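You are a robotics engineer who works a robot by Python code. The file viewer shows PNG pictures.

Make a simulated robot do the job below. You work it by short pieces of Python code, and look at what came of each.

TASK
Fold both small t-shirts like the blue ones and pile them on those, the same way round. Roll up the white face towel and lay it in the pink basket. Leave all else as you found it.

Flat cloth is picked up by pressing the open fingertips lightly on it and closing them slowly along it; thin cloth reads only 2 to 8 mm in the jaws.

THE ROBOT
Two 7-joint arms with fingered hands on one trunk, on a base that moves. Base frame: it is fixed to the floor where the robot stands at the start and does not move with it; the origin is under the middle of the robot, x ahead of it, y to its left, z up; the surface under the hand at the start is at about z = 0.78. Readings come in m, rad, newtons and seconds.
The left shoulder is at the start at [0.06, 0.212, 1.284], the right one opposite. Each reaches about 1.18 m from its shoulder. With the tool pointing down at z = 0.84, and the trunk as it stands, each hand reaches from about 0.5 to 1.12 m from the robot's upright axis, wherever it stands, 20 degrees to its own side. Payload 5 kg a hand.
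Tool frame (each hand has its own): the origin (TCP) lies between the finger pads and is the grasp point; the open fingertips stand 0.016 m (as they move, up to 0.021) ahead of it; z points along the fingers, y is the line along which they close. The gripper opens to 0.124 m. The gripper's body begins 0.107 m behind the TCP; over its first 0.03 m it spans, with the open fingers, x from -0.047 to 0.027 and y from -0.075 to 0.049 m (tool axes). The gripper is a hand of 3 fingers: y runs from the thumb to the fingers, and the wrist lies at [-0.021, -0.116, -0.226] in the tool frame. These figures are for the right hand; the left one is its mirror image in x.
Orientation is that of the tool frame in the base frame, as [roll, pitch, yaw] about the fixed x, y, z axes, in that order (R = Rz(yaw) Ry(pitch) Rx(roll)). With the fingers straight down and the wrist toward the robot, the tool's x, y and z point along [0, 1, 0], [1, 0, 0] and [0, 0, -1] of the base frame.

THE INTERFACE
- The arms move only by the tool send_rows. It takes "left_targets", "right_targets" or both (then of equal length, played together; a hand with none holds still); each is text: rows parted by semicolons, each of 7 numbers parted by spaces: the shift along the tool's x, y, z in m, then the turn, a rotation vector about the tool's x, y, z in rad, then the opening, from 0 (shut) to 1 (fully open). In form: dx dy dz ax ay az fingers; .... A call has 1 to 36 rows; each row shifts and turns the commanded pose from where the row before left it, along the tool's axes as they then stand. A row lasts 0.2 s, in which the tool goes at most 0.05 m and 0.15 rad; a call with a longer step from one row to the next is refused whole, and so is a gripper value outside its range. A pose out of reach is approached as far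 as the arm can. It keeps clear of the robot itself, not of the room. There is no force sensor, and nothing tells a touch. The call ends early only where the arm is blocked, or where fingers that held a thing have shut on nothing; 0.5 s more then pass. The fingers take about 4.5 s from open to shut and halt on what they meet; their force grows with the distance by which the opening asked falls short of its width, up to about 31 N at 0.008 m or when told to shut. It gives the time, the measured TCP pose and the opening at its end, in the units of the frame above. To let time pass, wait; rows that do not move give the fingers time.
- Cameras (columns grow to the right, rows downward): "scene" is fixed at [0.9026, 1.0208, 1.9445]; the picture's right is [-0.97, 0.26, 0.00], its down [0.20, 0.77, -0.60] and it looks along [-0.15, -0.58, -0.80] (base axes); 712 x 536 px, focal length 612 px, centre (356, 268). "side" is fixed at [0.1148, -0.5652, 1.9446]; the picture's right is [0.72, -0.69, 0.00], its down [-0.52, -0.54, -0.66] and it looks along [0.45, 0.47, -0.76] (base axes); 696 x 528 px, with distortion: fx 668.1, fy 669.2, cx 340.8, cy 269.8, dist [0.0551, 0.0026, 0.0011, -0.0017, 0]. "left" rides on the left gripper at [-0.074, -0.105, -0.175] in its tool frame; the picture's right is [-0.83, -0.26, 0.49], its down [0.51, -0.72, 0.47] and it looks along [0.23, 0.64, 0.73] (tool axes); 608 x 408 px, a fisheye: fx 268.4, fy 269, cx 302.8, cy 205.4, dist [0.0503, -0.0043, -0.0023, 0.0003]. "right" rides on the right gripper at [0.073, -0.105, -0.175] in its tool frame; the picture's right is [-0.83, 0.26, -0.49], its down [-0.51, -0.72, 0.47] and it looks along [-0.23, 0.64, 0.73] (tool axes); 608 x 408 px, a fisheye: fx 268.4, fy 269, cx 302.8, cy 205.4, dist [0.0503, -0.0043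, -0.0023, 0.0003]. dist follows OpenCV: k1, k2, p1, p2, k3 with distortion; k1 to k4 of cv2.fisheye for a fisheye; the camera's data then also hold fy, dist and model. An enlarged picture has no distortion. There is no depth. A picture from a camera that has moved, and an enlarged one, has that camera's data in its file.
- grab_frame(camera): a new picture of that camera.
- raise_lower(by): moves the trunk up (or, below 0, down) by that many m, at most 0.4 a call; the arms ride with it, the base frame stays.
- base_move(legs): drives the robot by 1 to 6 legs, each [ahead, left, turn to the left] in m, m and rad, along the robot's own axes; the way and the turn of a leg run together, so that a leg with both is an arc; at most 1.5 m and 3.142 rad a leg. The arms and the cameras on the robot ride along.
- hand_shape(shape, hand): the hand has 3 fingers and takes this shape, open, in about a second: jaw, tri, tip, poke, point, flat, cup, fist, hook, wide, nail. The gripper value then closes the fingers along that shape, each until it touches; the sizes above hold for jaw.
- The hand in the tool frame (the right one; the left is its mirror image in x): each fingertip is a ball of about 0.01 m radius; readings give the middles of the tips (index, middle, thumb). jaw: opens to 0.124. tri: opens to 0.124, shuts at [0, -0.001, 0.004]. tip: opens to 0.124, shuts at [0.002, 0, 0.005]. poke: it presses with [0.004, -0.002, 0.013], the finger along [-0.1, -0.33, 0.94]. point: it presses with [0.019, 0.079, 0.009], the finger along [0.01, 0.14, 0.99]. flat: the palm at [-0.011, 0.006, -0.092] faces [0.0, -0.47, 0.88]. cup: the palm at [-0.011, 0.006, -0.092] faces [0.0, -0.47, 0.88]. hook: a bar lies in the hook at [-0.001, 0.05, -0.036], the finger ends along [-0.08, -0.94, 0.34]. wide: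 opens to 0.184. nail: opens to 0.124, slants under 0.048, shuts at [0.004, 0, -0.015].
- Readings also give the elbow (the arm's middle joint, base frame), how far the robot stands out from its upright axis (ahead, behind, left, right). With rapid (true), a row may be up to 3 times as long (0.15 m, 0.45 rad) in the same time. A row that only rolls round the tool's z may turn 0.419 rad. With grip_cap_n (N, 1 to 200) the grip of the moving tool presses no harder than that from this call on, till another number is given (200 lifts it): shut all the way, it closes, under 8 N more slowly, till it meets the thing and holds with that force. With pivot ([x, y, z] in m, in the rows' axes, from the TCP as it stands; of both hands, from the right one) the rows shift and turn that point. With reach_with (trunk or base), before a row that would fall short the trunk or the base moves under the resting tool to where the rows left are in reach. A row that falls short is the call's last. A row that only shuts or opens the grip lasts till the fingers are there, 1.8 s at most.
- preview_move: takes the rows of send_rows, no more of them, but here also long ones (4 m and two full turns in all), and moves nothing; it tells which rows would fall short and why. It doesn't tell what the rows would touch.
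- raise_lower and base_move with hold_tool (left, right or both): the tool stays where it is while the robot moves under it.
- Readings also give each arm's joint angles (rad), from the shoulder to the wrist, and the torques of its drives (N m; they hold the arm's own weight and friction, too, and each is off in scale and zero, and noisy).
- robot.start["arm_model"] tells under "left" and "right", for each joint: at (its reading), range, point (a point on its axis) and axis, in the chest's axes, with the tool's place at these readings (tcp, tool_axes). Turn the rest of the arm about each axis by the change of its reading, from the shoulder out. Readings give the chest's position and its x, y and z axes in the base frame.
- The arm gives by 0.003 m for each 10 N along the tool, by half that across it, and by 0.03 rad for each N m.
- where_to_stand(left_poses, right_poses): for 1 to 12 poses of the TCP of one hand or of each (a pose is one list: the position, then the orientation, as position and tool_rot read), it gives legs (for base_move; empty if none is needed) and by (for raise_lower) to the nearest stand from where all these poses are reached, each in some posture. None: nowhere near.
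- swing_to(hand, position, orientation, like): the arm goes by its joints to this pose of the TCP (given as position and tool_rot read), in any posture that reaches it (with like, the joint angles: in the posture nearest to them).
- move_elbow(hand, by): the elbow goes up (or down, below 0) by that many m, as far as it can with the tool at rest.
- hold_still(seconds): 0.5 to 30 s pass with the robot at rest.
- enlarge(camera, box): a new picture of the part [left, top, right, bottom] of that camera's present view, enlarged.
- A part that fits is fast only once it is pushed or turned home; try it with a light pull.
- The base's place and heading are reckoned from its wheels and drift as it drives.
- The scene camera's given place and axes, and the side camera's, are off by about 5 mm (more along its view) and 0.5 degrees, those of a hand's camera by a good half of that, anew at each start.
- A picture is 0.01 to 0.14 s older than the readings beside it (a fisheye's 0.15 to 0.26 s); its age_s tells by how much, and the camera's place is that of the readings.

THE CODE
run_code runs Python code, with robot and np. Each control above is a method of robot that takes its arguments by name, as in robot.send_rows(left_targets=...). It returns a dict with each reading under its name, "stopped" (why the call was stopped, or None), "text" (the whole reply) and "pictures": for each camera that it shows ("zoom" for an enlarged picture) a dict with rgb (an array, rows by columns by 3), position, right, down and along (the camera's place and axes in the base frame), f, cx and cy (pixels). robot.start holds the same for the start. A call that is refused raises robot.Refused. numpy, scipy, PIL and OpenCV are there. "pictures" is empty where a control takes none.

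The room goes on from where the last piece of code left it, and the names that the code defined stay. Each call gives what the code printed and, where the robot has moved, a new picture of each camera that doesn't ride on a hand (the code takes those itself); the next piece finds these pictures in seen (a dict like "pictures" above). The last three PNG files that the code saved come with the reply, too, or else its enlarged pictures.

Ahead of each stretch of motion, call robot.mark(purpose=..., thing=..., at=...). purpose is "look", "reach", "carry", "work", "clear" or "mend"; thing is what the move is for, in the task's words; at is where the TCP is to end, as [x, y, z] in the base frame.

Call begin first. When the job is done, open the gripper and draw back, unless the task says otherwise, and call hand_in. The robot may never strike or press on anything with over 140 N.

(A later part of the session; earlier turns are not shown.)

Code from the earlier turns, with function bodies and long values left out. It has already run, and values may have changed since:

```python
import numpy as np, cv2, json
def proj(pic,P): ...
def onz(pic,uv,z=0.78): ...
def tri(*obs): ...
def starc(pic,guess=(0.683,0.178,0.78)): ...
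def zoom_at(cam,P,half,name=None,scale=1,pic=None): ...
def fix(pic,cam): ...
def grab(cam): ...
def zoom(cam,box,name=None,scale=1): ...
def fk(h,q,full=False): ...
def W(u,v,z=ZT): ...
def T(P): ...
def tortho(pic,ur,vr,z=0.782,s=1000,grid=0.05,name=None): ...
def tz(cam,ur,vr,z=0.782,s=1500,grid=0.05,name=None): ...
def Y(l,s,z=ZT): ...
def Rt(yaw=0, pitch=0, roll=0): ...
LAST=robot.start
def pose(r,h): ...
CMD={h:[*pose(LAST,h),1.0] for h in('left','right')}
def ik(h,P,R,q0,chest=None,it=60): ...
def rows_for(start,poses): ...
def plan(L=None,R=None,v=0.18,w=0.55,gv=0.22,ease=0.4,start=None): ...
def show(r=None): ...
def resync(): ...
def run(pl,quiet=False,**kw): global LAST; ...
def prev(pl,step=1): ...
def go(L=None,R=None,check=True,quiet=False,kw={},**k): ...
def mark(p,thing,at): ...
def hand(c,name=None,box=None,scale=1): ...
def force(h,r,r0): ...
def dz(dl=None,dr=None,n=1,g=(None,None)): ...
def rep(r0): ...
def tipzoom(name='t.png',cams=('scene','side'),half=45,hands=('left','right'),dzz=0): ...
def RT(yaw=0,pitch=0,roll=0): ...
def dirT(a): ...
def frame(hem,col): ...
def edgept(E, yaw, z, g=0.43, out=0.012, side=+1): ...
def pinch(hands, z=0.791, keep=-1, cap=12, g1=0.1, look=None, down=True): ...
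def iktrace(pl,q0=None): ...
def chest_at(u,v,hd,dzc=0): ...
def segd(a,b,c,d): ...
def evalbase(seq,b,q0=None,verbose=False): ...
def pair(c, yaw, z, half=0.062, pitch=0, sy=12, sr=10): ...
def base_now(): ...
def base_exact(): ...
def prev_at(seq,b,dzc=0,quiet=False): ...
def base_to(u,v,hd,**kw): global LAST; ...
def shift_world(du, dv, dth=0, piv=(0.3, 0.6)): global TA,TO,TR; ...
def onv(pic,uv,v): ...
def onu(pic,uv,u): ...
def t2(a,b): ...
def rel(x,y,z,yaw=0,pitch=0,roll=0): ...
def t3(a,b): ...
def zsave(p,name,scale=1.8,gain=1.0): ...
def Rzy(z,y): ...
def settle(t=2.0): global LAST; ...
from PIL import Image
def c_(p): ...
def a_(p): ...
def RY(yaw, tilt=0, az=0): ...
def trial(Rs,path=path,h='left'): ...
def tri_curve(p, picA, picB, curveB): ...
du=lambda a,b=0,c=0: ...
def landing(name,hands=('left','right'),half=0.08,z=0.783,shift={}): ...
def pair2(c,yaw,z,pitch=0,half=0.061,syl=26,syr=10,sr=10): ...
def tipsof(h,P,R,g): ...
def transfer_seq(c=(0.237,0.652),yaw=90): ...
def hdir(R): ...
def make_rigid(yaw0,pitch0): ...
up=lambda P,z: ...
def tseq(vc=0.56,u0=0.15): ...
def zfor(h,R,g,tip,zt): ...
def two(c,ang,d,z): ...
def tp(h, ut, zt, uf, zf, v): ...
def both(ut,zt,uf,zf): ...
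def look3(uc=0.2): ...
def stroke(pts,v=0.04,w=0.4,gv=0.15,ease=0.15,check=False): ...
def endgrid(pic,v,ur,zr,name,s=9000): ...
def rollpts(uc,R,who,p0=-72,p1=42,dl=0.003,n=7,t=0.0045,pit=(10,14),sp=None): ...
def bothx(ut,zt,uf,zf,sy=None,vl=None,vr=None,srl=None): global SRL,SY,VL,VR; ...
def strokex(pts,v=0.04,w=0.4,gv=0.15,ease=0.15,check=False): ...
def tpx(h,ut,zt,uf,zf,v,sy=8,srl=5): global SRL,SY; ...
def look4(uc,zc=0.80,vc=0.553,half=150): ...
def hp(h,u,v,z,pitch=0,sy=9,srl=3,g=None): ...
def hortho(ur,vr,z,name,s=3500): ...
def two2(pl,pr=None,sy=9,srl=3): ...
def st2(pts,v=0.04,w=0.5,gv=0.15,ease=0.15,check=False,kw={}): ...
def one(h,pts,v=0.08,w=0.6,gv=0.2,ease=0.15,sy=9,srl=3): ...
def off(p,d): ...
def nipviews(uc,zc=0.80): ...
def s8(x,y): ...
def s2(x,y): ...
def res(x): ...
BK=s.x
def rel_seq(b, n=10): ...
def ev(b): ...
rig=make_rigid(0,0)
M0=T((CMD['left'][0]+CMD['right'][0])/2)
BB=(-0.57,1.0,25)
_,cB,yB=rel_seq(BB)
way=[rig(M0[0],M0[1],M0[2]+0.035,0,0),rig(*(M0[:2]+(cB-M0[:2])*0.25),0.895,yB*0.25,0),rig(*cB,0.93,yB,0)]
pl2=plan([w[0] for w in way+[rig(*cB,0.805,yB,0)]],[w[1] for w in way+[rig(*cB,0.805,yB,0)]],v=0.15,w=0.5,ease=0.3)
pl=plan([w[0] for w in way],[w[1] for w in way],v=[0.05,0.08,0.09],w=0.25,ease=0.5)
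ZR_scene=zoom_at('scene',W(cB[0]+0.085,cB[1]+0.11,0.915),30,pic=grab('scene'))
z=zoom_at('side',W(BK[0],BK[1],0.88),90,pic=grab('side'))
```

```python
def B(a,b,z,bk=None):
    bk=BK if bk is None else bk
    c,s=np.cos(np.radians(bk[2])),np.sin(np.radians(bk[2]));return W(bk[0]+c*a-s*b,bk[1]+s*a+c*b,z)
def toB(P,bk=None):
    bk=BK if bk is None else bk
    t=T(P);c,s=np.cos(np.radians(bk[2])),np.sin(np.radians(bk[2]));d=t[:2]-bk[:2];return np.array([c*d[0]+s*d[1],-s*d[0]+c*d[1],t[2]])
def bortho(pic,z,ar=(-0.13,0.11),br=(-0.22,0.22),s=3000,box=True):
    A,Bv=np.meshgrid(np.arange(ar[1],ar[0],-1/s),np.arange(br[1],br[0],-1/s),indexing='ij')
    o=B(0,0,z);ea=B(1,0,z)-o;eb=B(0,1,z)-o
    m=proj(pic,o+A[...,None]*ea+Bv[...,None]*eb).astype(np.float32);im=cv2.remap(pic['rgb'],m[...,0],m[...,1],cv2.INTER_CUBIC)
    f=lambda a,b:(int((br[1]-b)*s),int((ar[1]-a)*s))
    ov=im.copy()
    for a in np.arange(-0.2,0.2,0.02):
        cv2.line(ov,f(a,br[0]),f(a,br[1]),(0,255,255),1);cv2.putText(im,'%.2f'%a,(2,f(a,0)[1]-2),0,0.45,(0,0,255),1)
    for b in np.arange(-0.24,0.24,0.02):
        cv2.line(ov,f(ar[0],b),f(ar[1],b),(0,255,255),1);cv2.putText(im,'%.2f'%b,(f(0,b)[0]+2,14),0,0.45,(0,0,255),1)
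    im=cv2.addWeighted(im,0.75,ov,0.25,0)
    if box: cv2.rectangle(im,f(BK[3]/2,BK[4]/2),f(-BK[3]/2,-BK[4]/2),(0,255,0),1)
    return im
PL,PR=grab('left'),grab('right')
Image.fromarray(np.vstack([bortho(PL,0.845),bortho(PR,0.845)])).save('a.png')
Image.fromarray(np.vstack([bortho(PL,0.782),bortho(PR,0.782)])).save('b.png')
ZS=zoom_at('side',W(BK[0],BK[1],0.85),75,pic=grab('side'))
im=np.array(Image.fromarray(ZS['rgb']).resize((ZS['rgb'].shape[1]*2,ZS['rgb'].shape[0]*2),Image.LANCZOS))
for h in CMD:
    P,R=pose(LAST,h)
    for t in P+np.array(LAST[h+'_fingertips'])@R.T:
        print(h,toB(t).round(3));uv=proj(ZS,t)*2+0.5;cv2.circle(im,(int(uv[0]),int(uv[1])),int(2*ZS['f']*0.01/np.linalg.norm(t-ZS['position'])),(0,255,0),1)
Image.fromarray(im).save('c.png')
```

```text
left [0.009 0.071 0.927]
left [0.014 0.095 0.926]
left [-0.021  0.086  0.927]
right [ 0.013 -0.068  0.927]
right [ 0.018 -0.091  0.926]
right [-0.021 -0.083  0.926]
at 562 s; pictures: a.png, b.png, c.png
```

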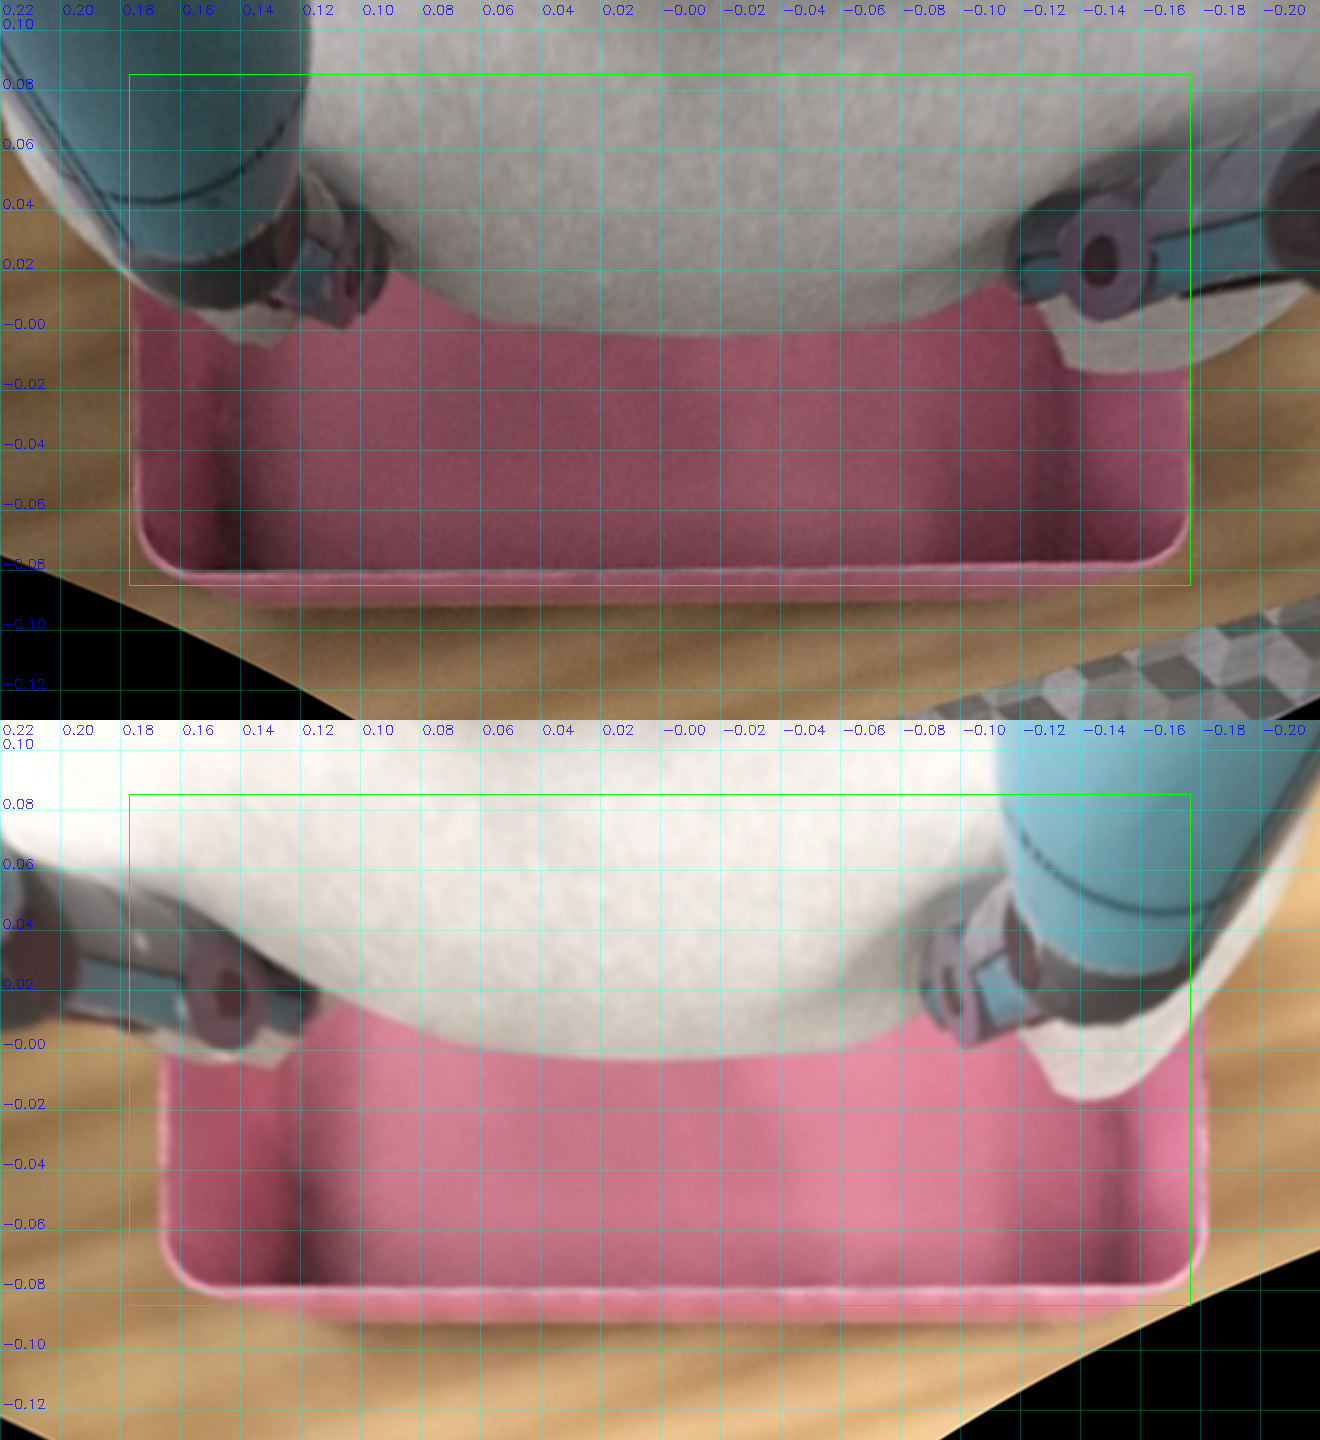

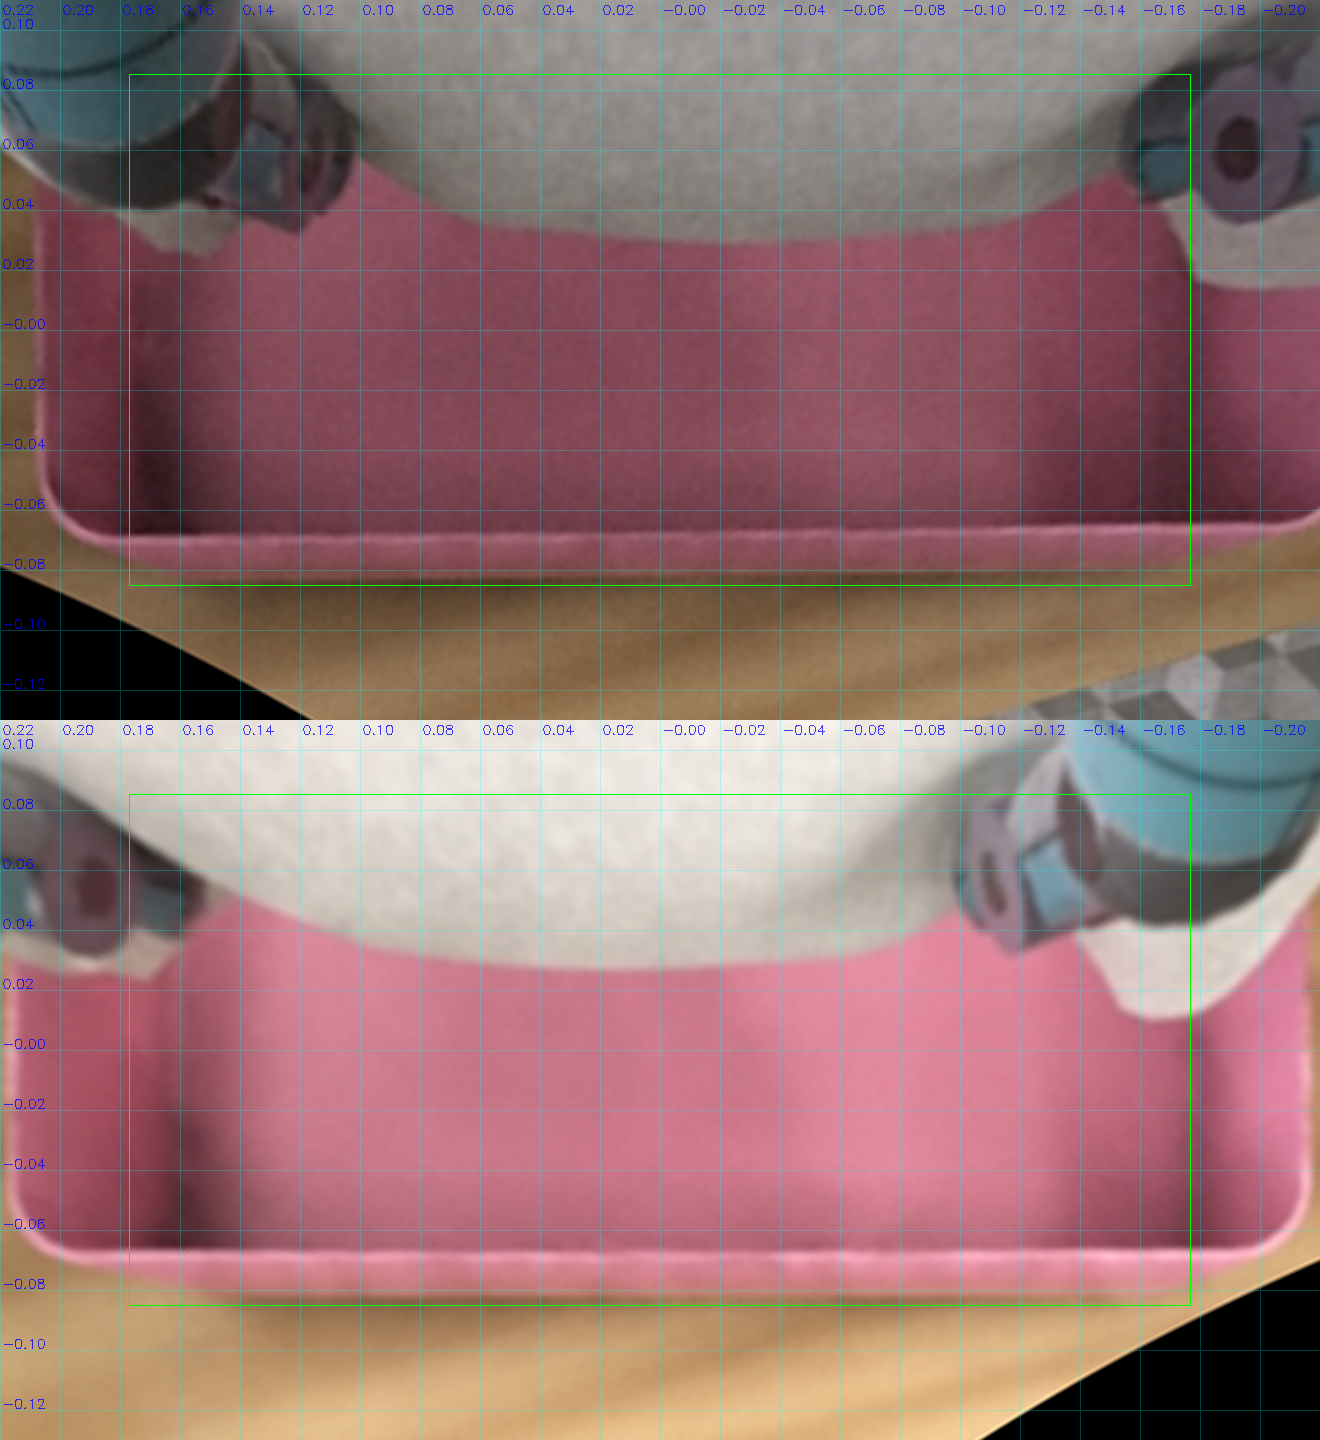

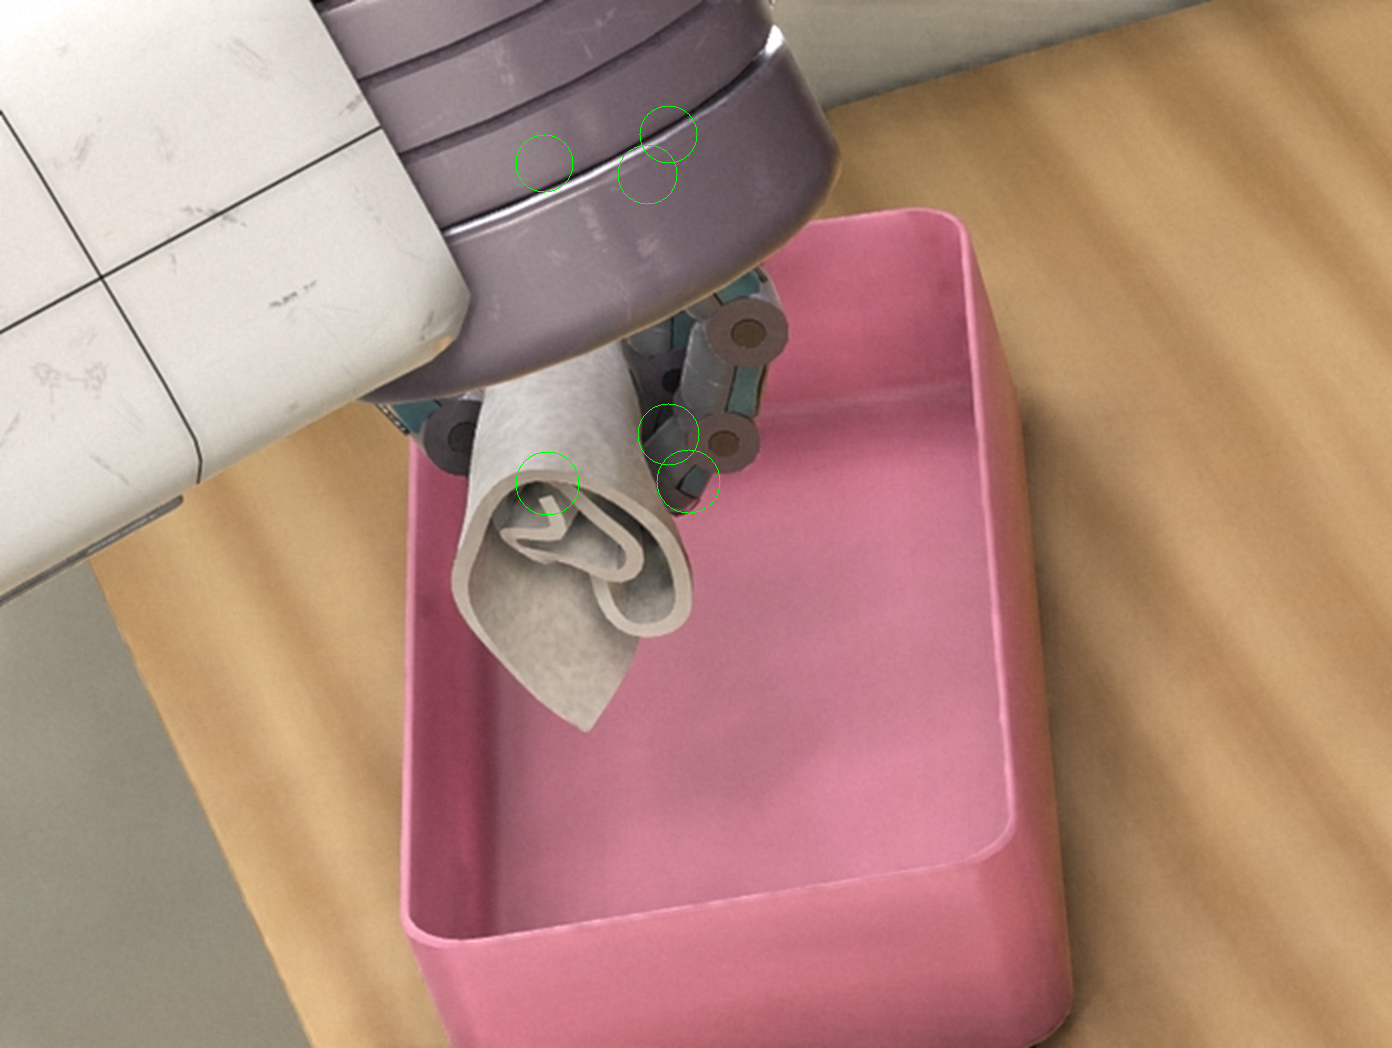

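```python
BK0=BK.copy();BK=BK0.copy();BK[:2]=T(B(0.004,-0.004,0.8,BK0))[:2];BK[2]=-15.2
d=T(CMD['left'][0])-T(CMD['right'][0]);y0=np.degrees(np.arctan2(d[1],d[0]))-90+np.degrees(np.arctan2(0.002,0.162))*-1
print('pair yaw',y0,'mid',toB((CMD['left'][0]+CMD['right'][0])/2).round(3))
rig=make_rigid(y0,0)
def rb(a,b,z,pitch=0): return rig(*T(B(a,b,z))[:2],z,BK[2],pitch)
way=[rb(0.016,0,0.875),rb(0.020,0,0.838),rb(0.009,0,0.820),rb(-0.003,0,0.808)]
mark('carry','the rolled white face towel into the pink basket',B(-0.003,0,0.808))
R00=LAST
go([w[0] for w in way],[w[1] for w in way],v=[0.07,0.06,0.035,0.03],w=0.25,ease=0.35)
rep(R00)
def bviews():
    global ZS
    PL,PR=grab('left'),grab('right')
    Image.fromarray(np.vstack([bortho(PL,0.845),bortho(PR,0.845)])).save('a.png')
    Image.fromarray(np.hstack([PL['rgb'],PR['rgb']])).resize((1824,612),Image.LANCZOS).save('b.png')
    ZS=zoom_at('side',B(0,-0.05,0.82),62,pic=grab('side'));zsave(ZS,'c.png',1.9)
bviews()
for h in CMD: print(h,'elbow',T(np.array(LAST[h+'_elbow'])).round(3))
```

```text
pair yaw -14.99399769833 mid [-0.009  0.006  0.93 ]
16 rows; every row is in reach
left T [0.1074 1.5872 0.8081] err [ 0.5 -0.9  0.1] rot 0.004 w 0.0181 tipz [0.8057 0.8041 0.8057] q [1.7, 0.73, -1.69, 1.15, 2.06, -0.67, -0.78]
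right T [0.066  1.4297 0.8078] err [ 0.  -0.5 -0.1] rot 0.005 w 0.0213 tipz [0.8049 0.8041 0.8048] q [1.87, 0.12, -2.0, 1.49, 0.81, -1.4, 2.16]
t 565.1 stopped None
left cmd 0.8080 z 0.8081 tips [0.8057 0.8041 0.8057] w 0.0181 F [ 6.7 -2.4 -4. ] [ 1.    3.76 -1.85  0.54 -0.15 -0.22  0.2 ]
right cmd 0.8079 z 0.8078 tips [0.8049 0.8041 0.8048] w 0.0213 F [ 3.5  2.2 -2.6] [ 0.59 -0.49 -0.98  1.9  -0.04  0.19  0.09]
left elbow [-0.405  1.635  1.181]
right elbow [0.016 1.015 1.219]
at 565 s; pictures: scene, side, a.png, b.png, c.png
```

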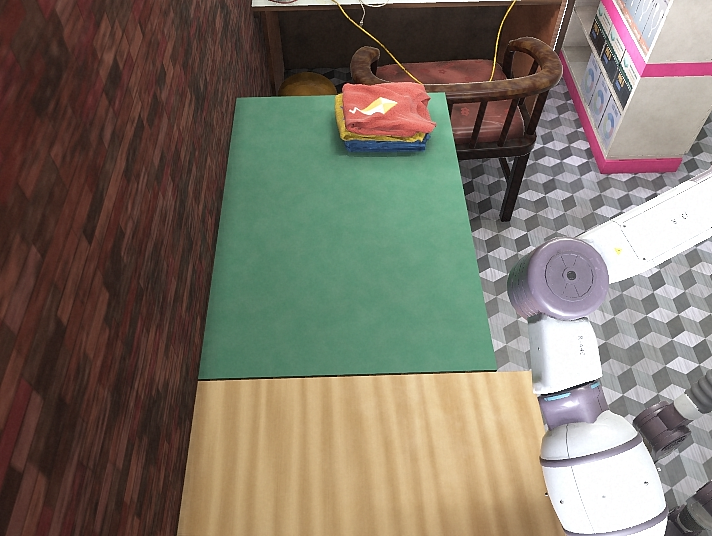

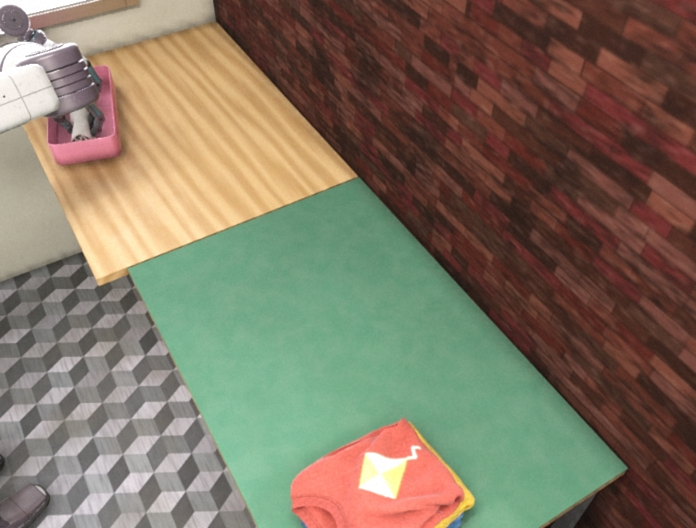

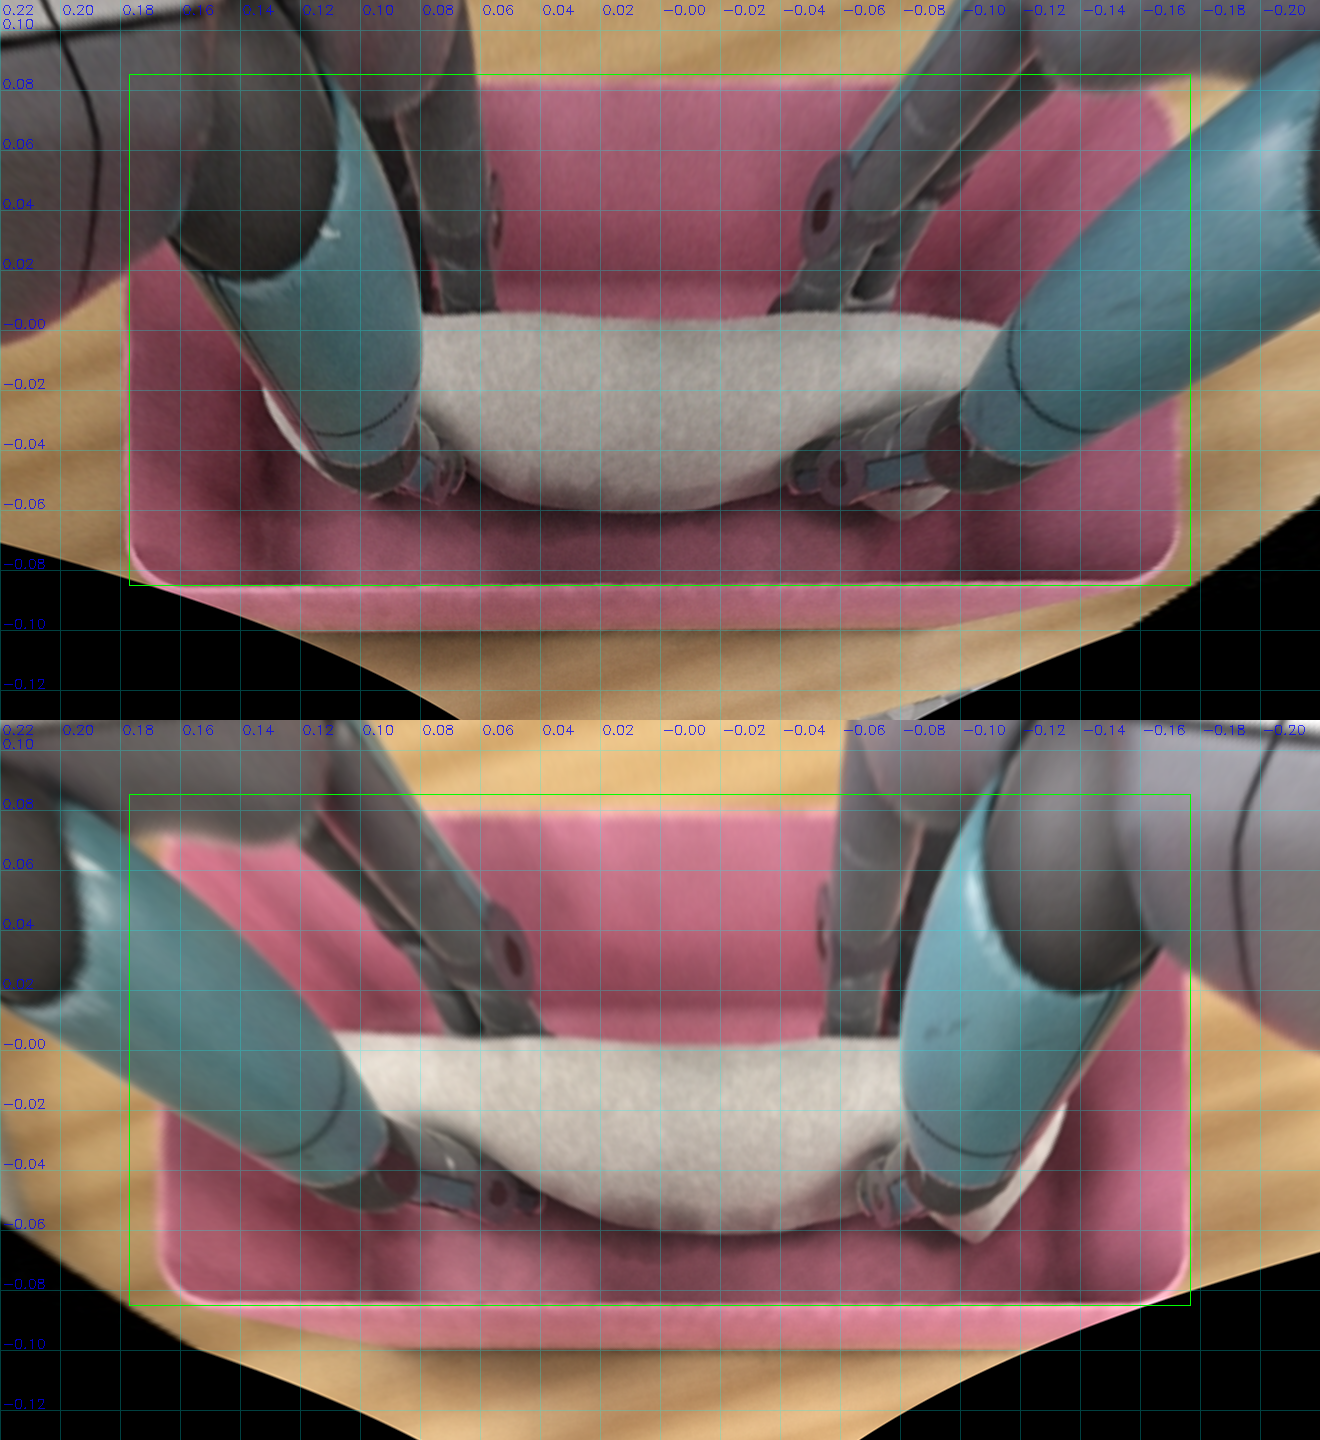

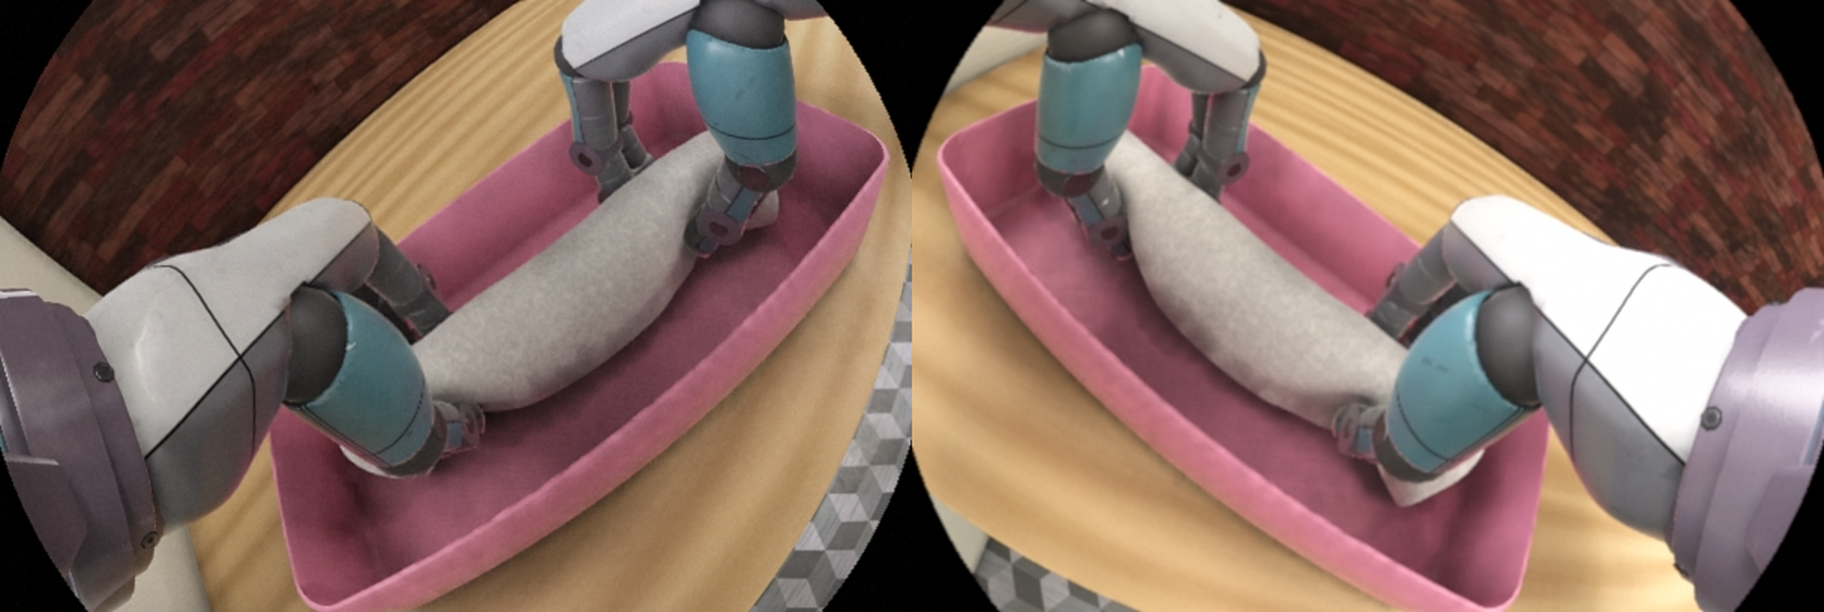

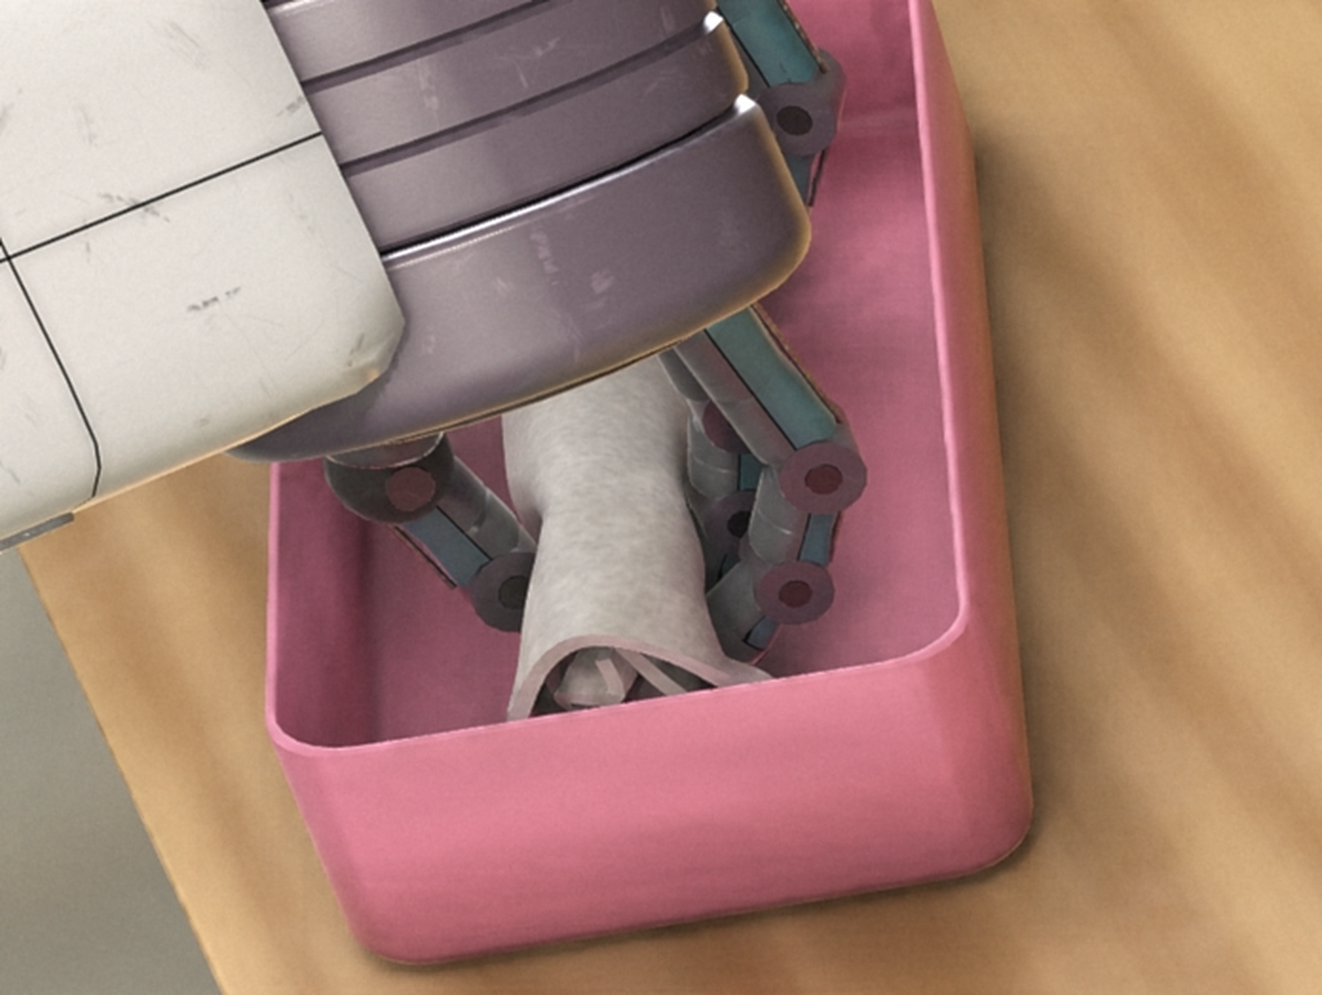

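```python
mark('clear','the rolled white face towel in the pink basket',B(-0.004,0,0.93))
w1=rb(-0.004,0,0.806);w2=rb(-0.004,0,0.807)
go([(*w1[0],0.25),(*w2[0],0.56)],[(*w1[1],0.25),(*w2[1],0.56)],v=0.03,w=0.25,gv=0.2,ease=0.15,check=False,quiet=True)
rep(R00);bviews()
```

```text
left cmd 0.8070 z 0.8075 tips [0.8053 0.8035 0.8009] w 0.068 F [ 4.8 -1.5 -2.1] [ 0.56  2.31 -2.41  0.32 -0.11 -0.43  0.1 ]
right cmd 0.8069 z 0.8073 tips [0.8056 0.8041 0.8004] w 0.0683 F [ 3.4  1.4 -1. ] [-0.5  -1.09 -1.21  1.96 -0.06  0.06  0.  ]
at 570 s; pictures: scene, side, a.png, b.png, c.png
```

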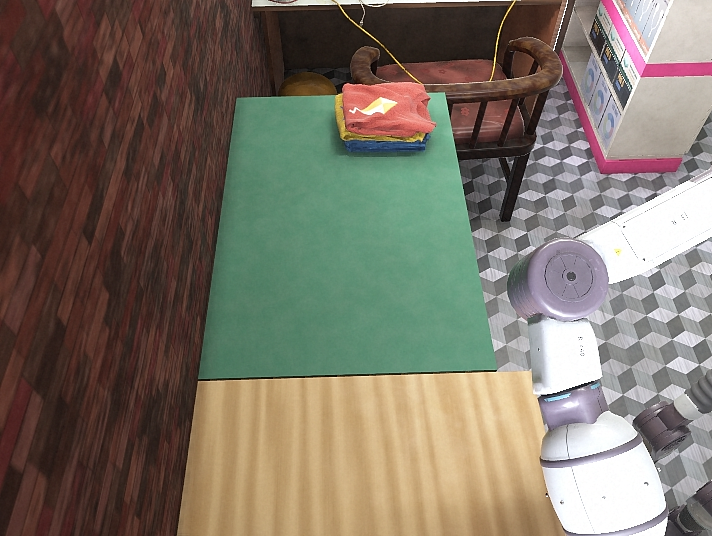

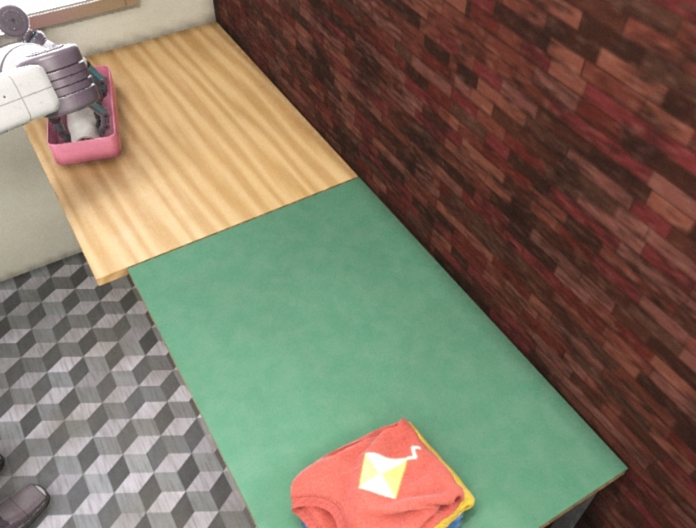

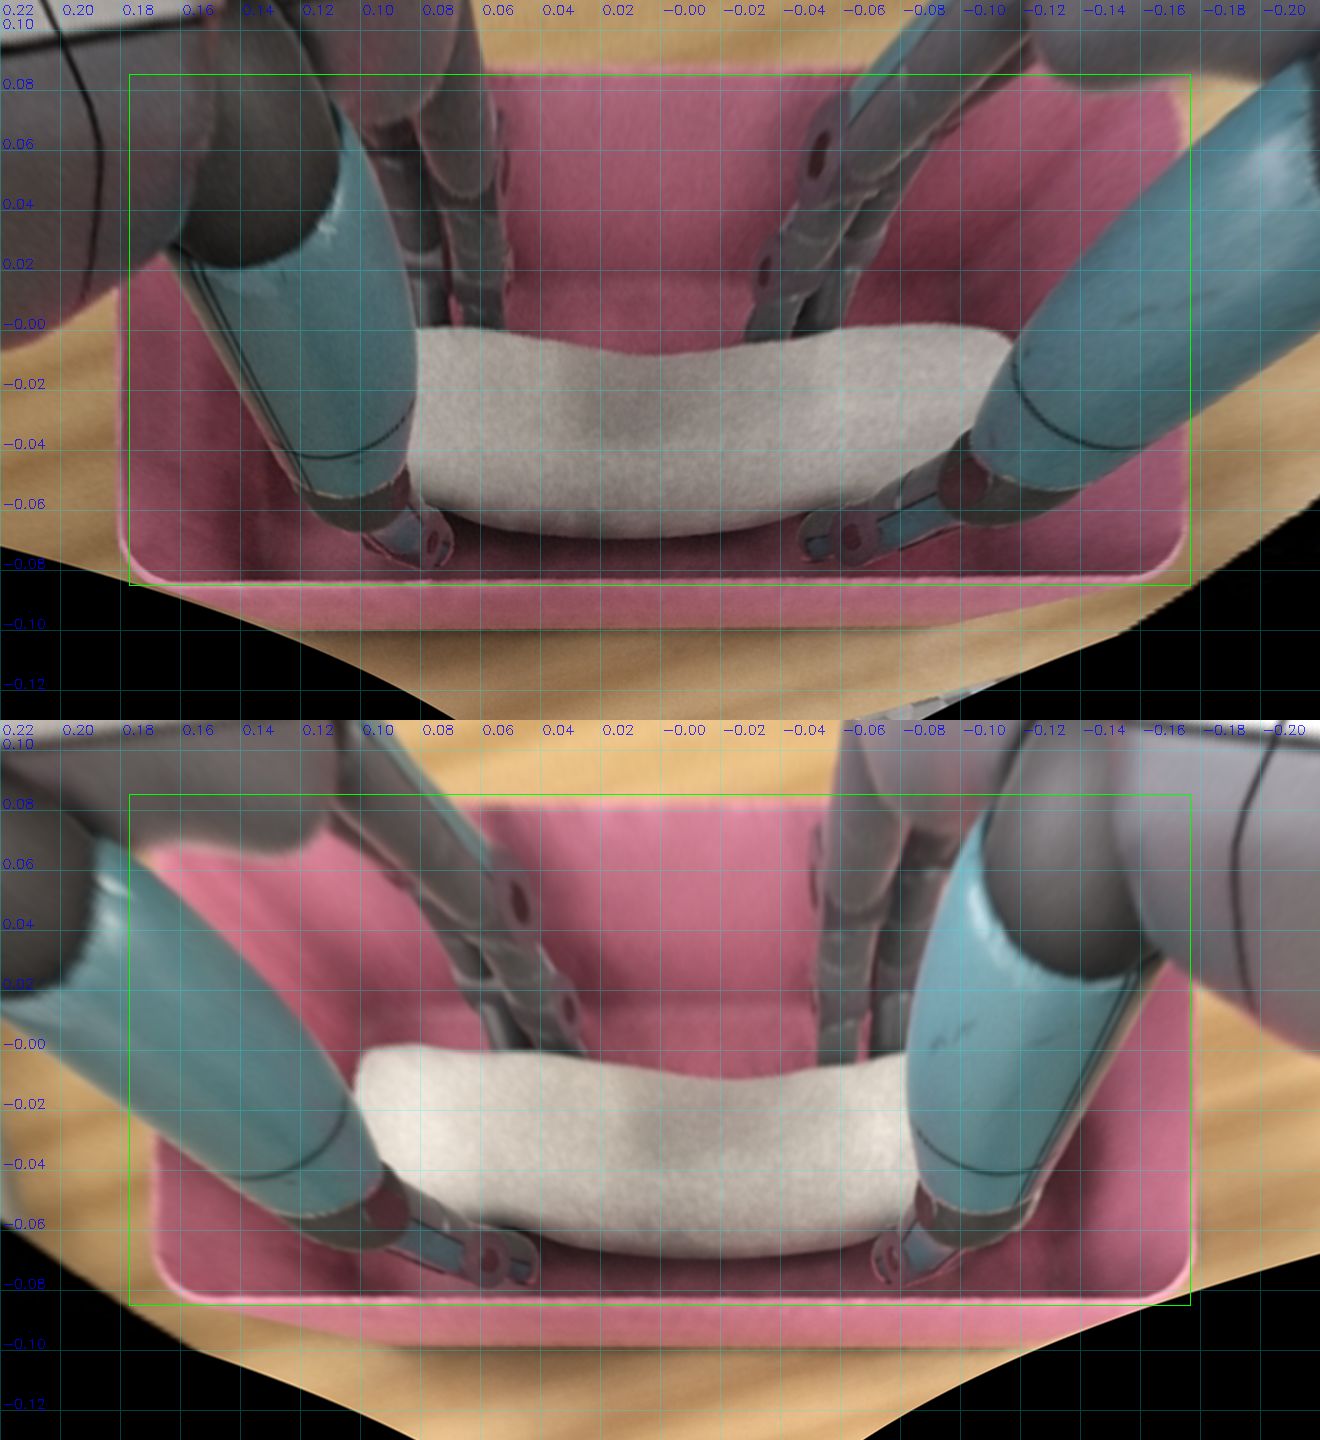

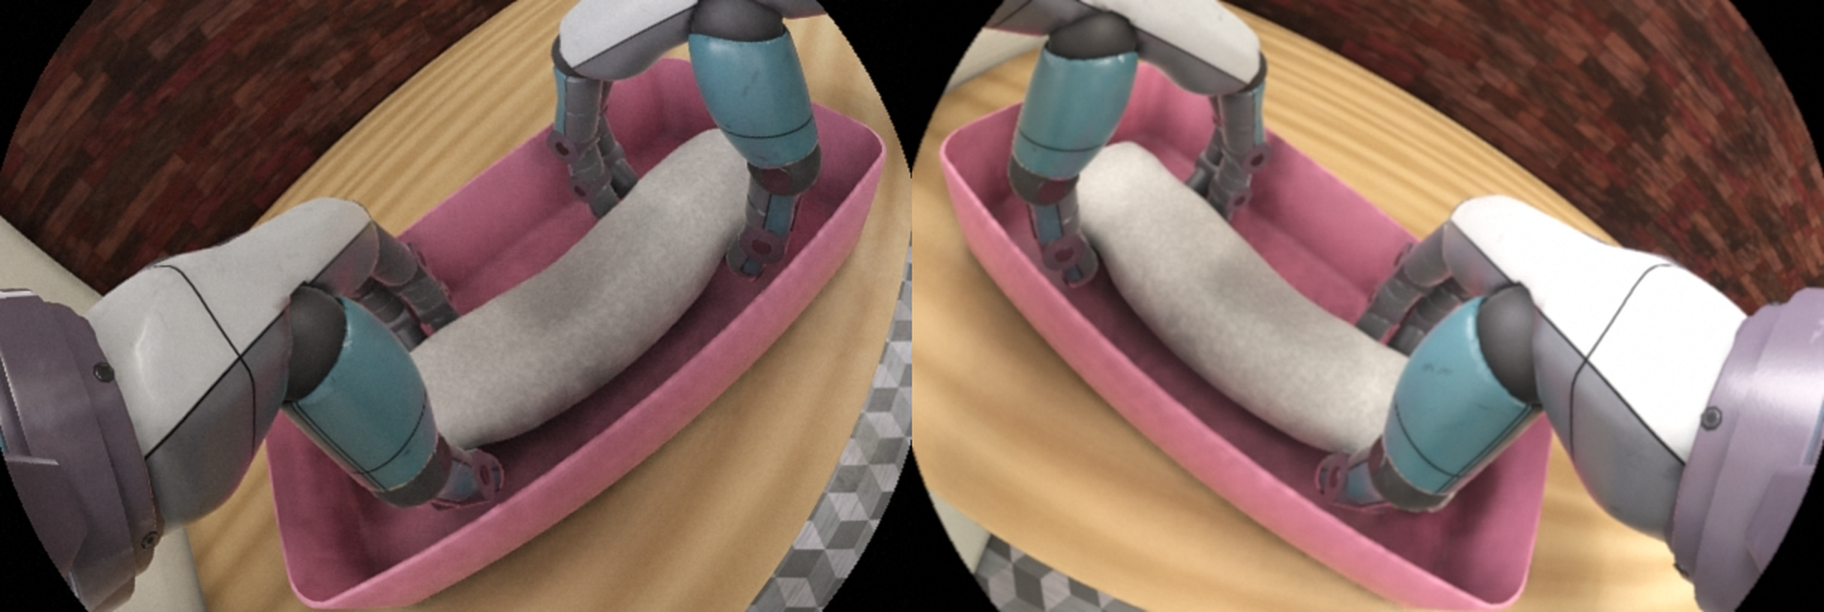

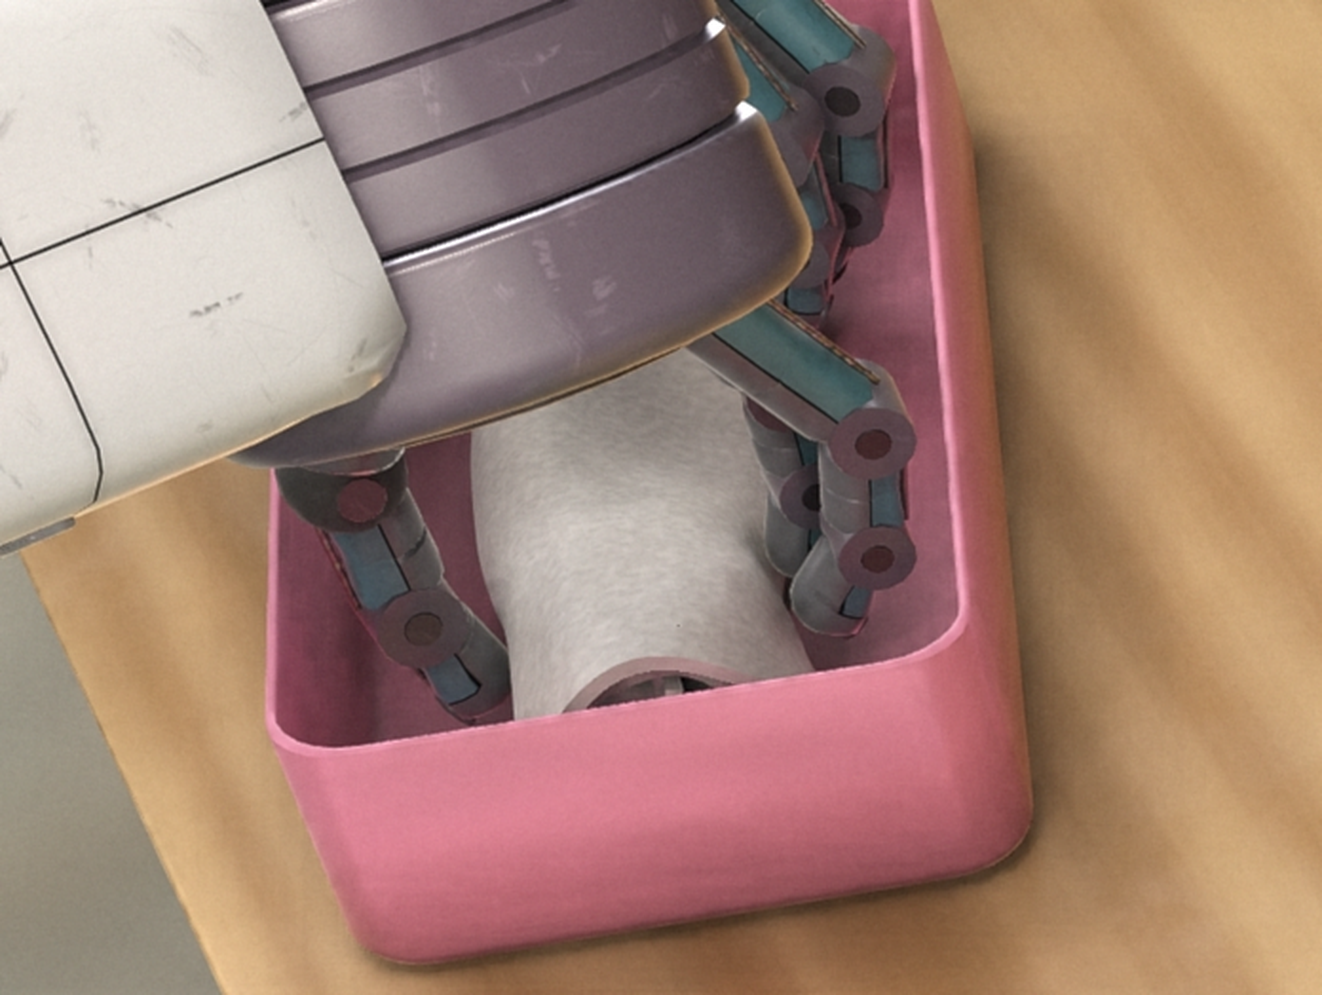

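```python
cE=T(B(-0.07,-0.07,0.97))
way=[(rb(-0.004,0,0.811),0.66),(rb(-0.004,0,0.84),0.72),(rb(-0.008,-0.003,0.89),0.85),(rig(cE[0],cE[1],0.98,BK[2]+8,0),1.0)]
q=np.array(LAST['left_joint angles'])
for w_,g in way:
    q,e,pts=ik('left',*w_[0],q,it=100);print(T(pts[3]).round(3),T(pts[5]).round(3),round(e,4))
mark('clear','the rolled white face towel in the pink basket',W(cE[0],cE[1],0.98))
go([(*w_[0],g) for w_,g in way],[(*w_[1],g) for w_,g in way],v=[0.02,0.04,0.09,0.14],w=0.3,gv=0.2,ease=0.3)
for h in CMD: print(h,'elbow',T(np.array(LAST[h+'_elbow'])).round(3))
PL,PR=grab('left'),grab('right')
Image.fromarray(np.vstack([bortho(zoom_at('left',B(0,0,0.8),190,pic=PL),0.80,box=False),bortho(zoom_at('right',B(0,0,0.8),190,pic=PR),0.80,box=False)])).save('a.png')
Image.fromarray(np.hstack([PL['rgb'],PR['rgb']])).resize((1824,612),Image.LANCZOS).save('b.png')
ZS=zoom_at('side',B(0,0,0.82),72,pic=grab('side'));zsave(ZS,'c.png',1.9)
```

```text
[-0.407  1.636  1.182] [0.007 1.675 1.029] 0.0
[-0.412  1.642  1.199] [0.007 1.675 1.058] 0.0
[-0.424  1.652  1.227] [0.002 1.673 1.108] 0.0
[-0.522  1.684  1.302] [-0.098  1.612  1.198] 0.0001
16 rows; every row is in reach
left T [0.0129 1.5402 0.9791] err [ 0.4  0.1 -0.9] rot 0.005 w 0.1169 tipz [0.978  0.9768 0.9739] q [2.06, 1.02, -1.87, 1.73, 1.72, -0.65, -0.12]
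right T [-0.0051  1.3777  0.9802] err [ 0.7 -0.5  0.3] rot 0.001 w 0.1161 tipz [0.9806 0.9781 0.9744] q [2.1, 0.27, -1.9, 1.92, 0.94, -1.55, 2.13]
t 574.2 stopped None
left elbow [-0.522  1.685  1.298]
right elbow [0.04  0.949 1.335]
at 576 s; pictures: scene, side, a.png, b.png, c.png
```

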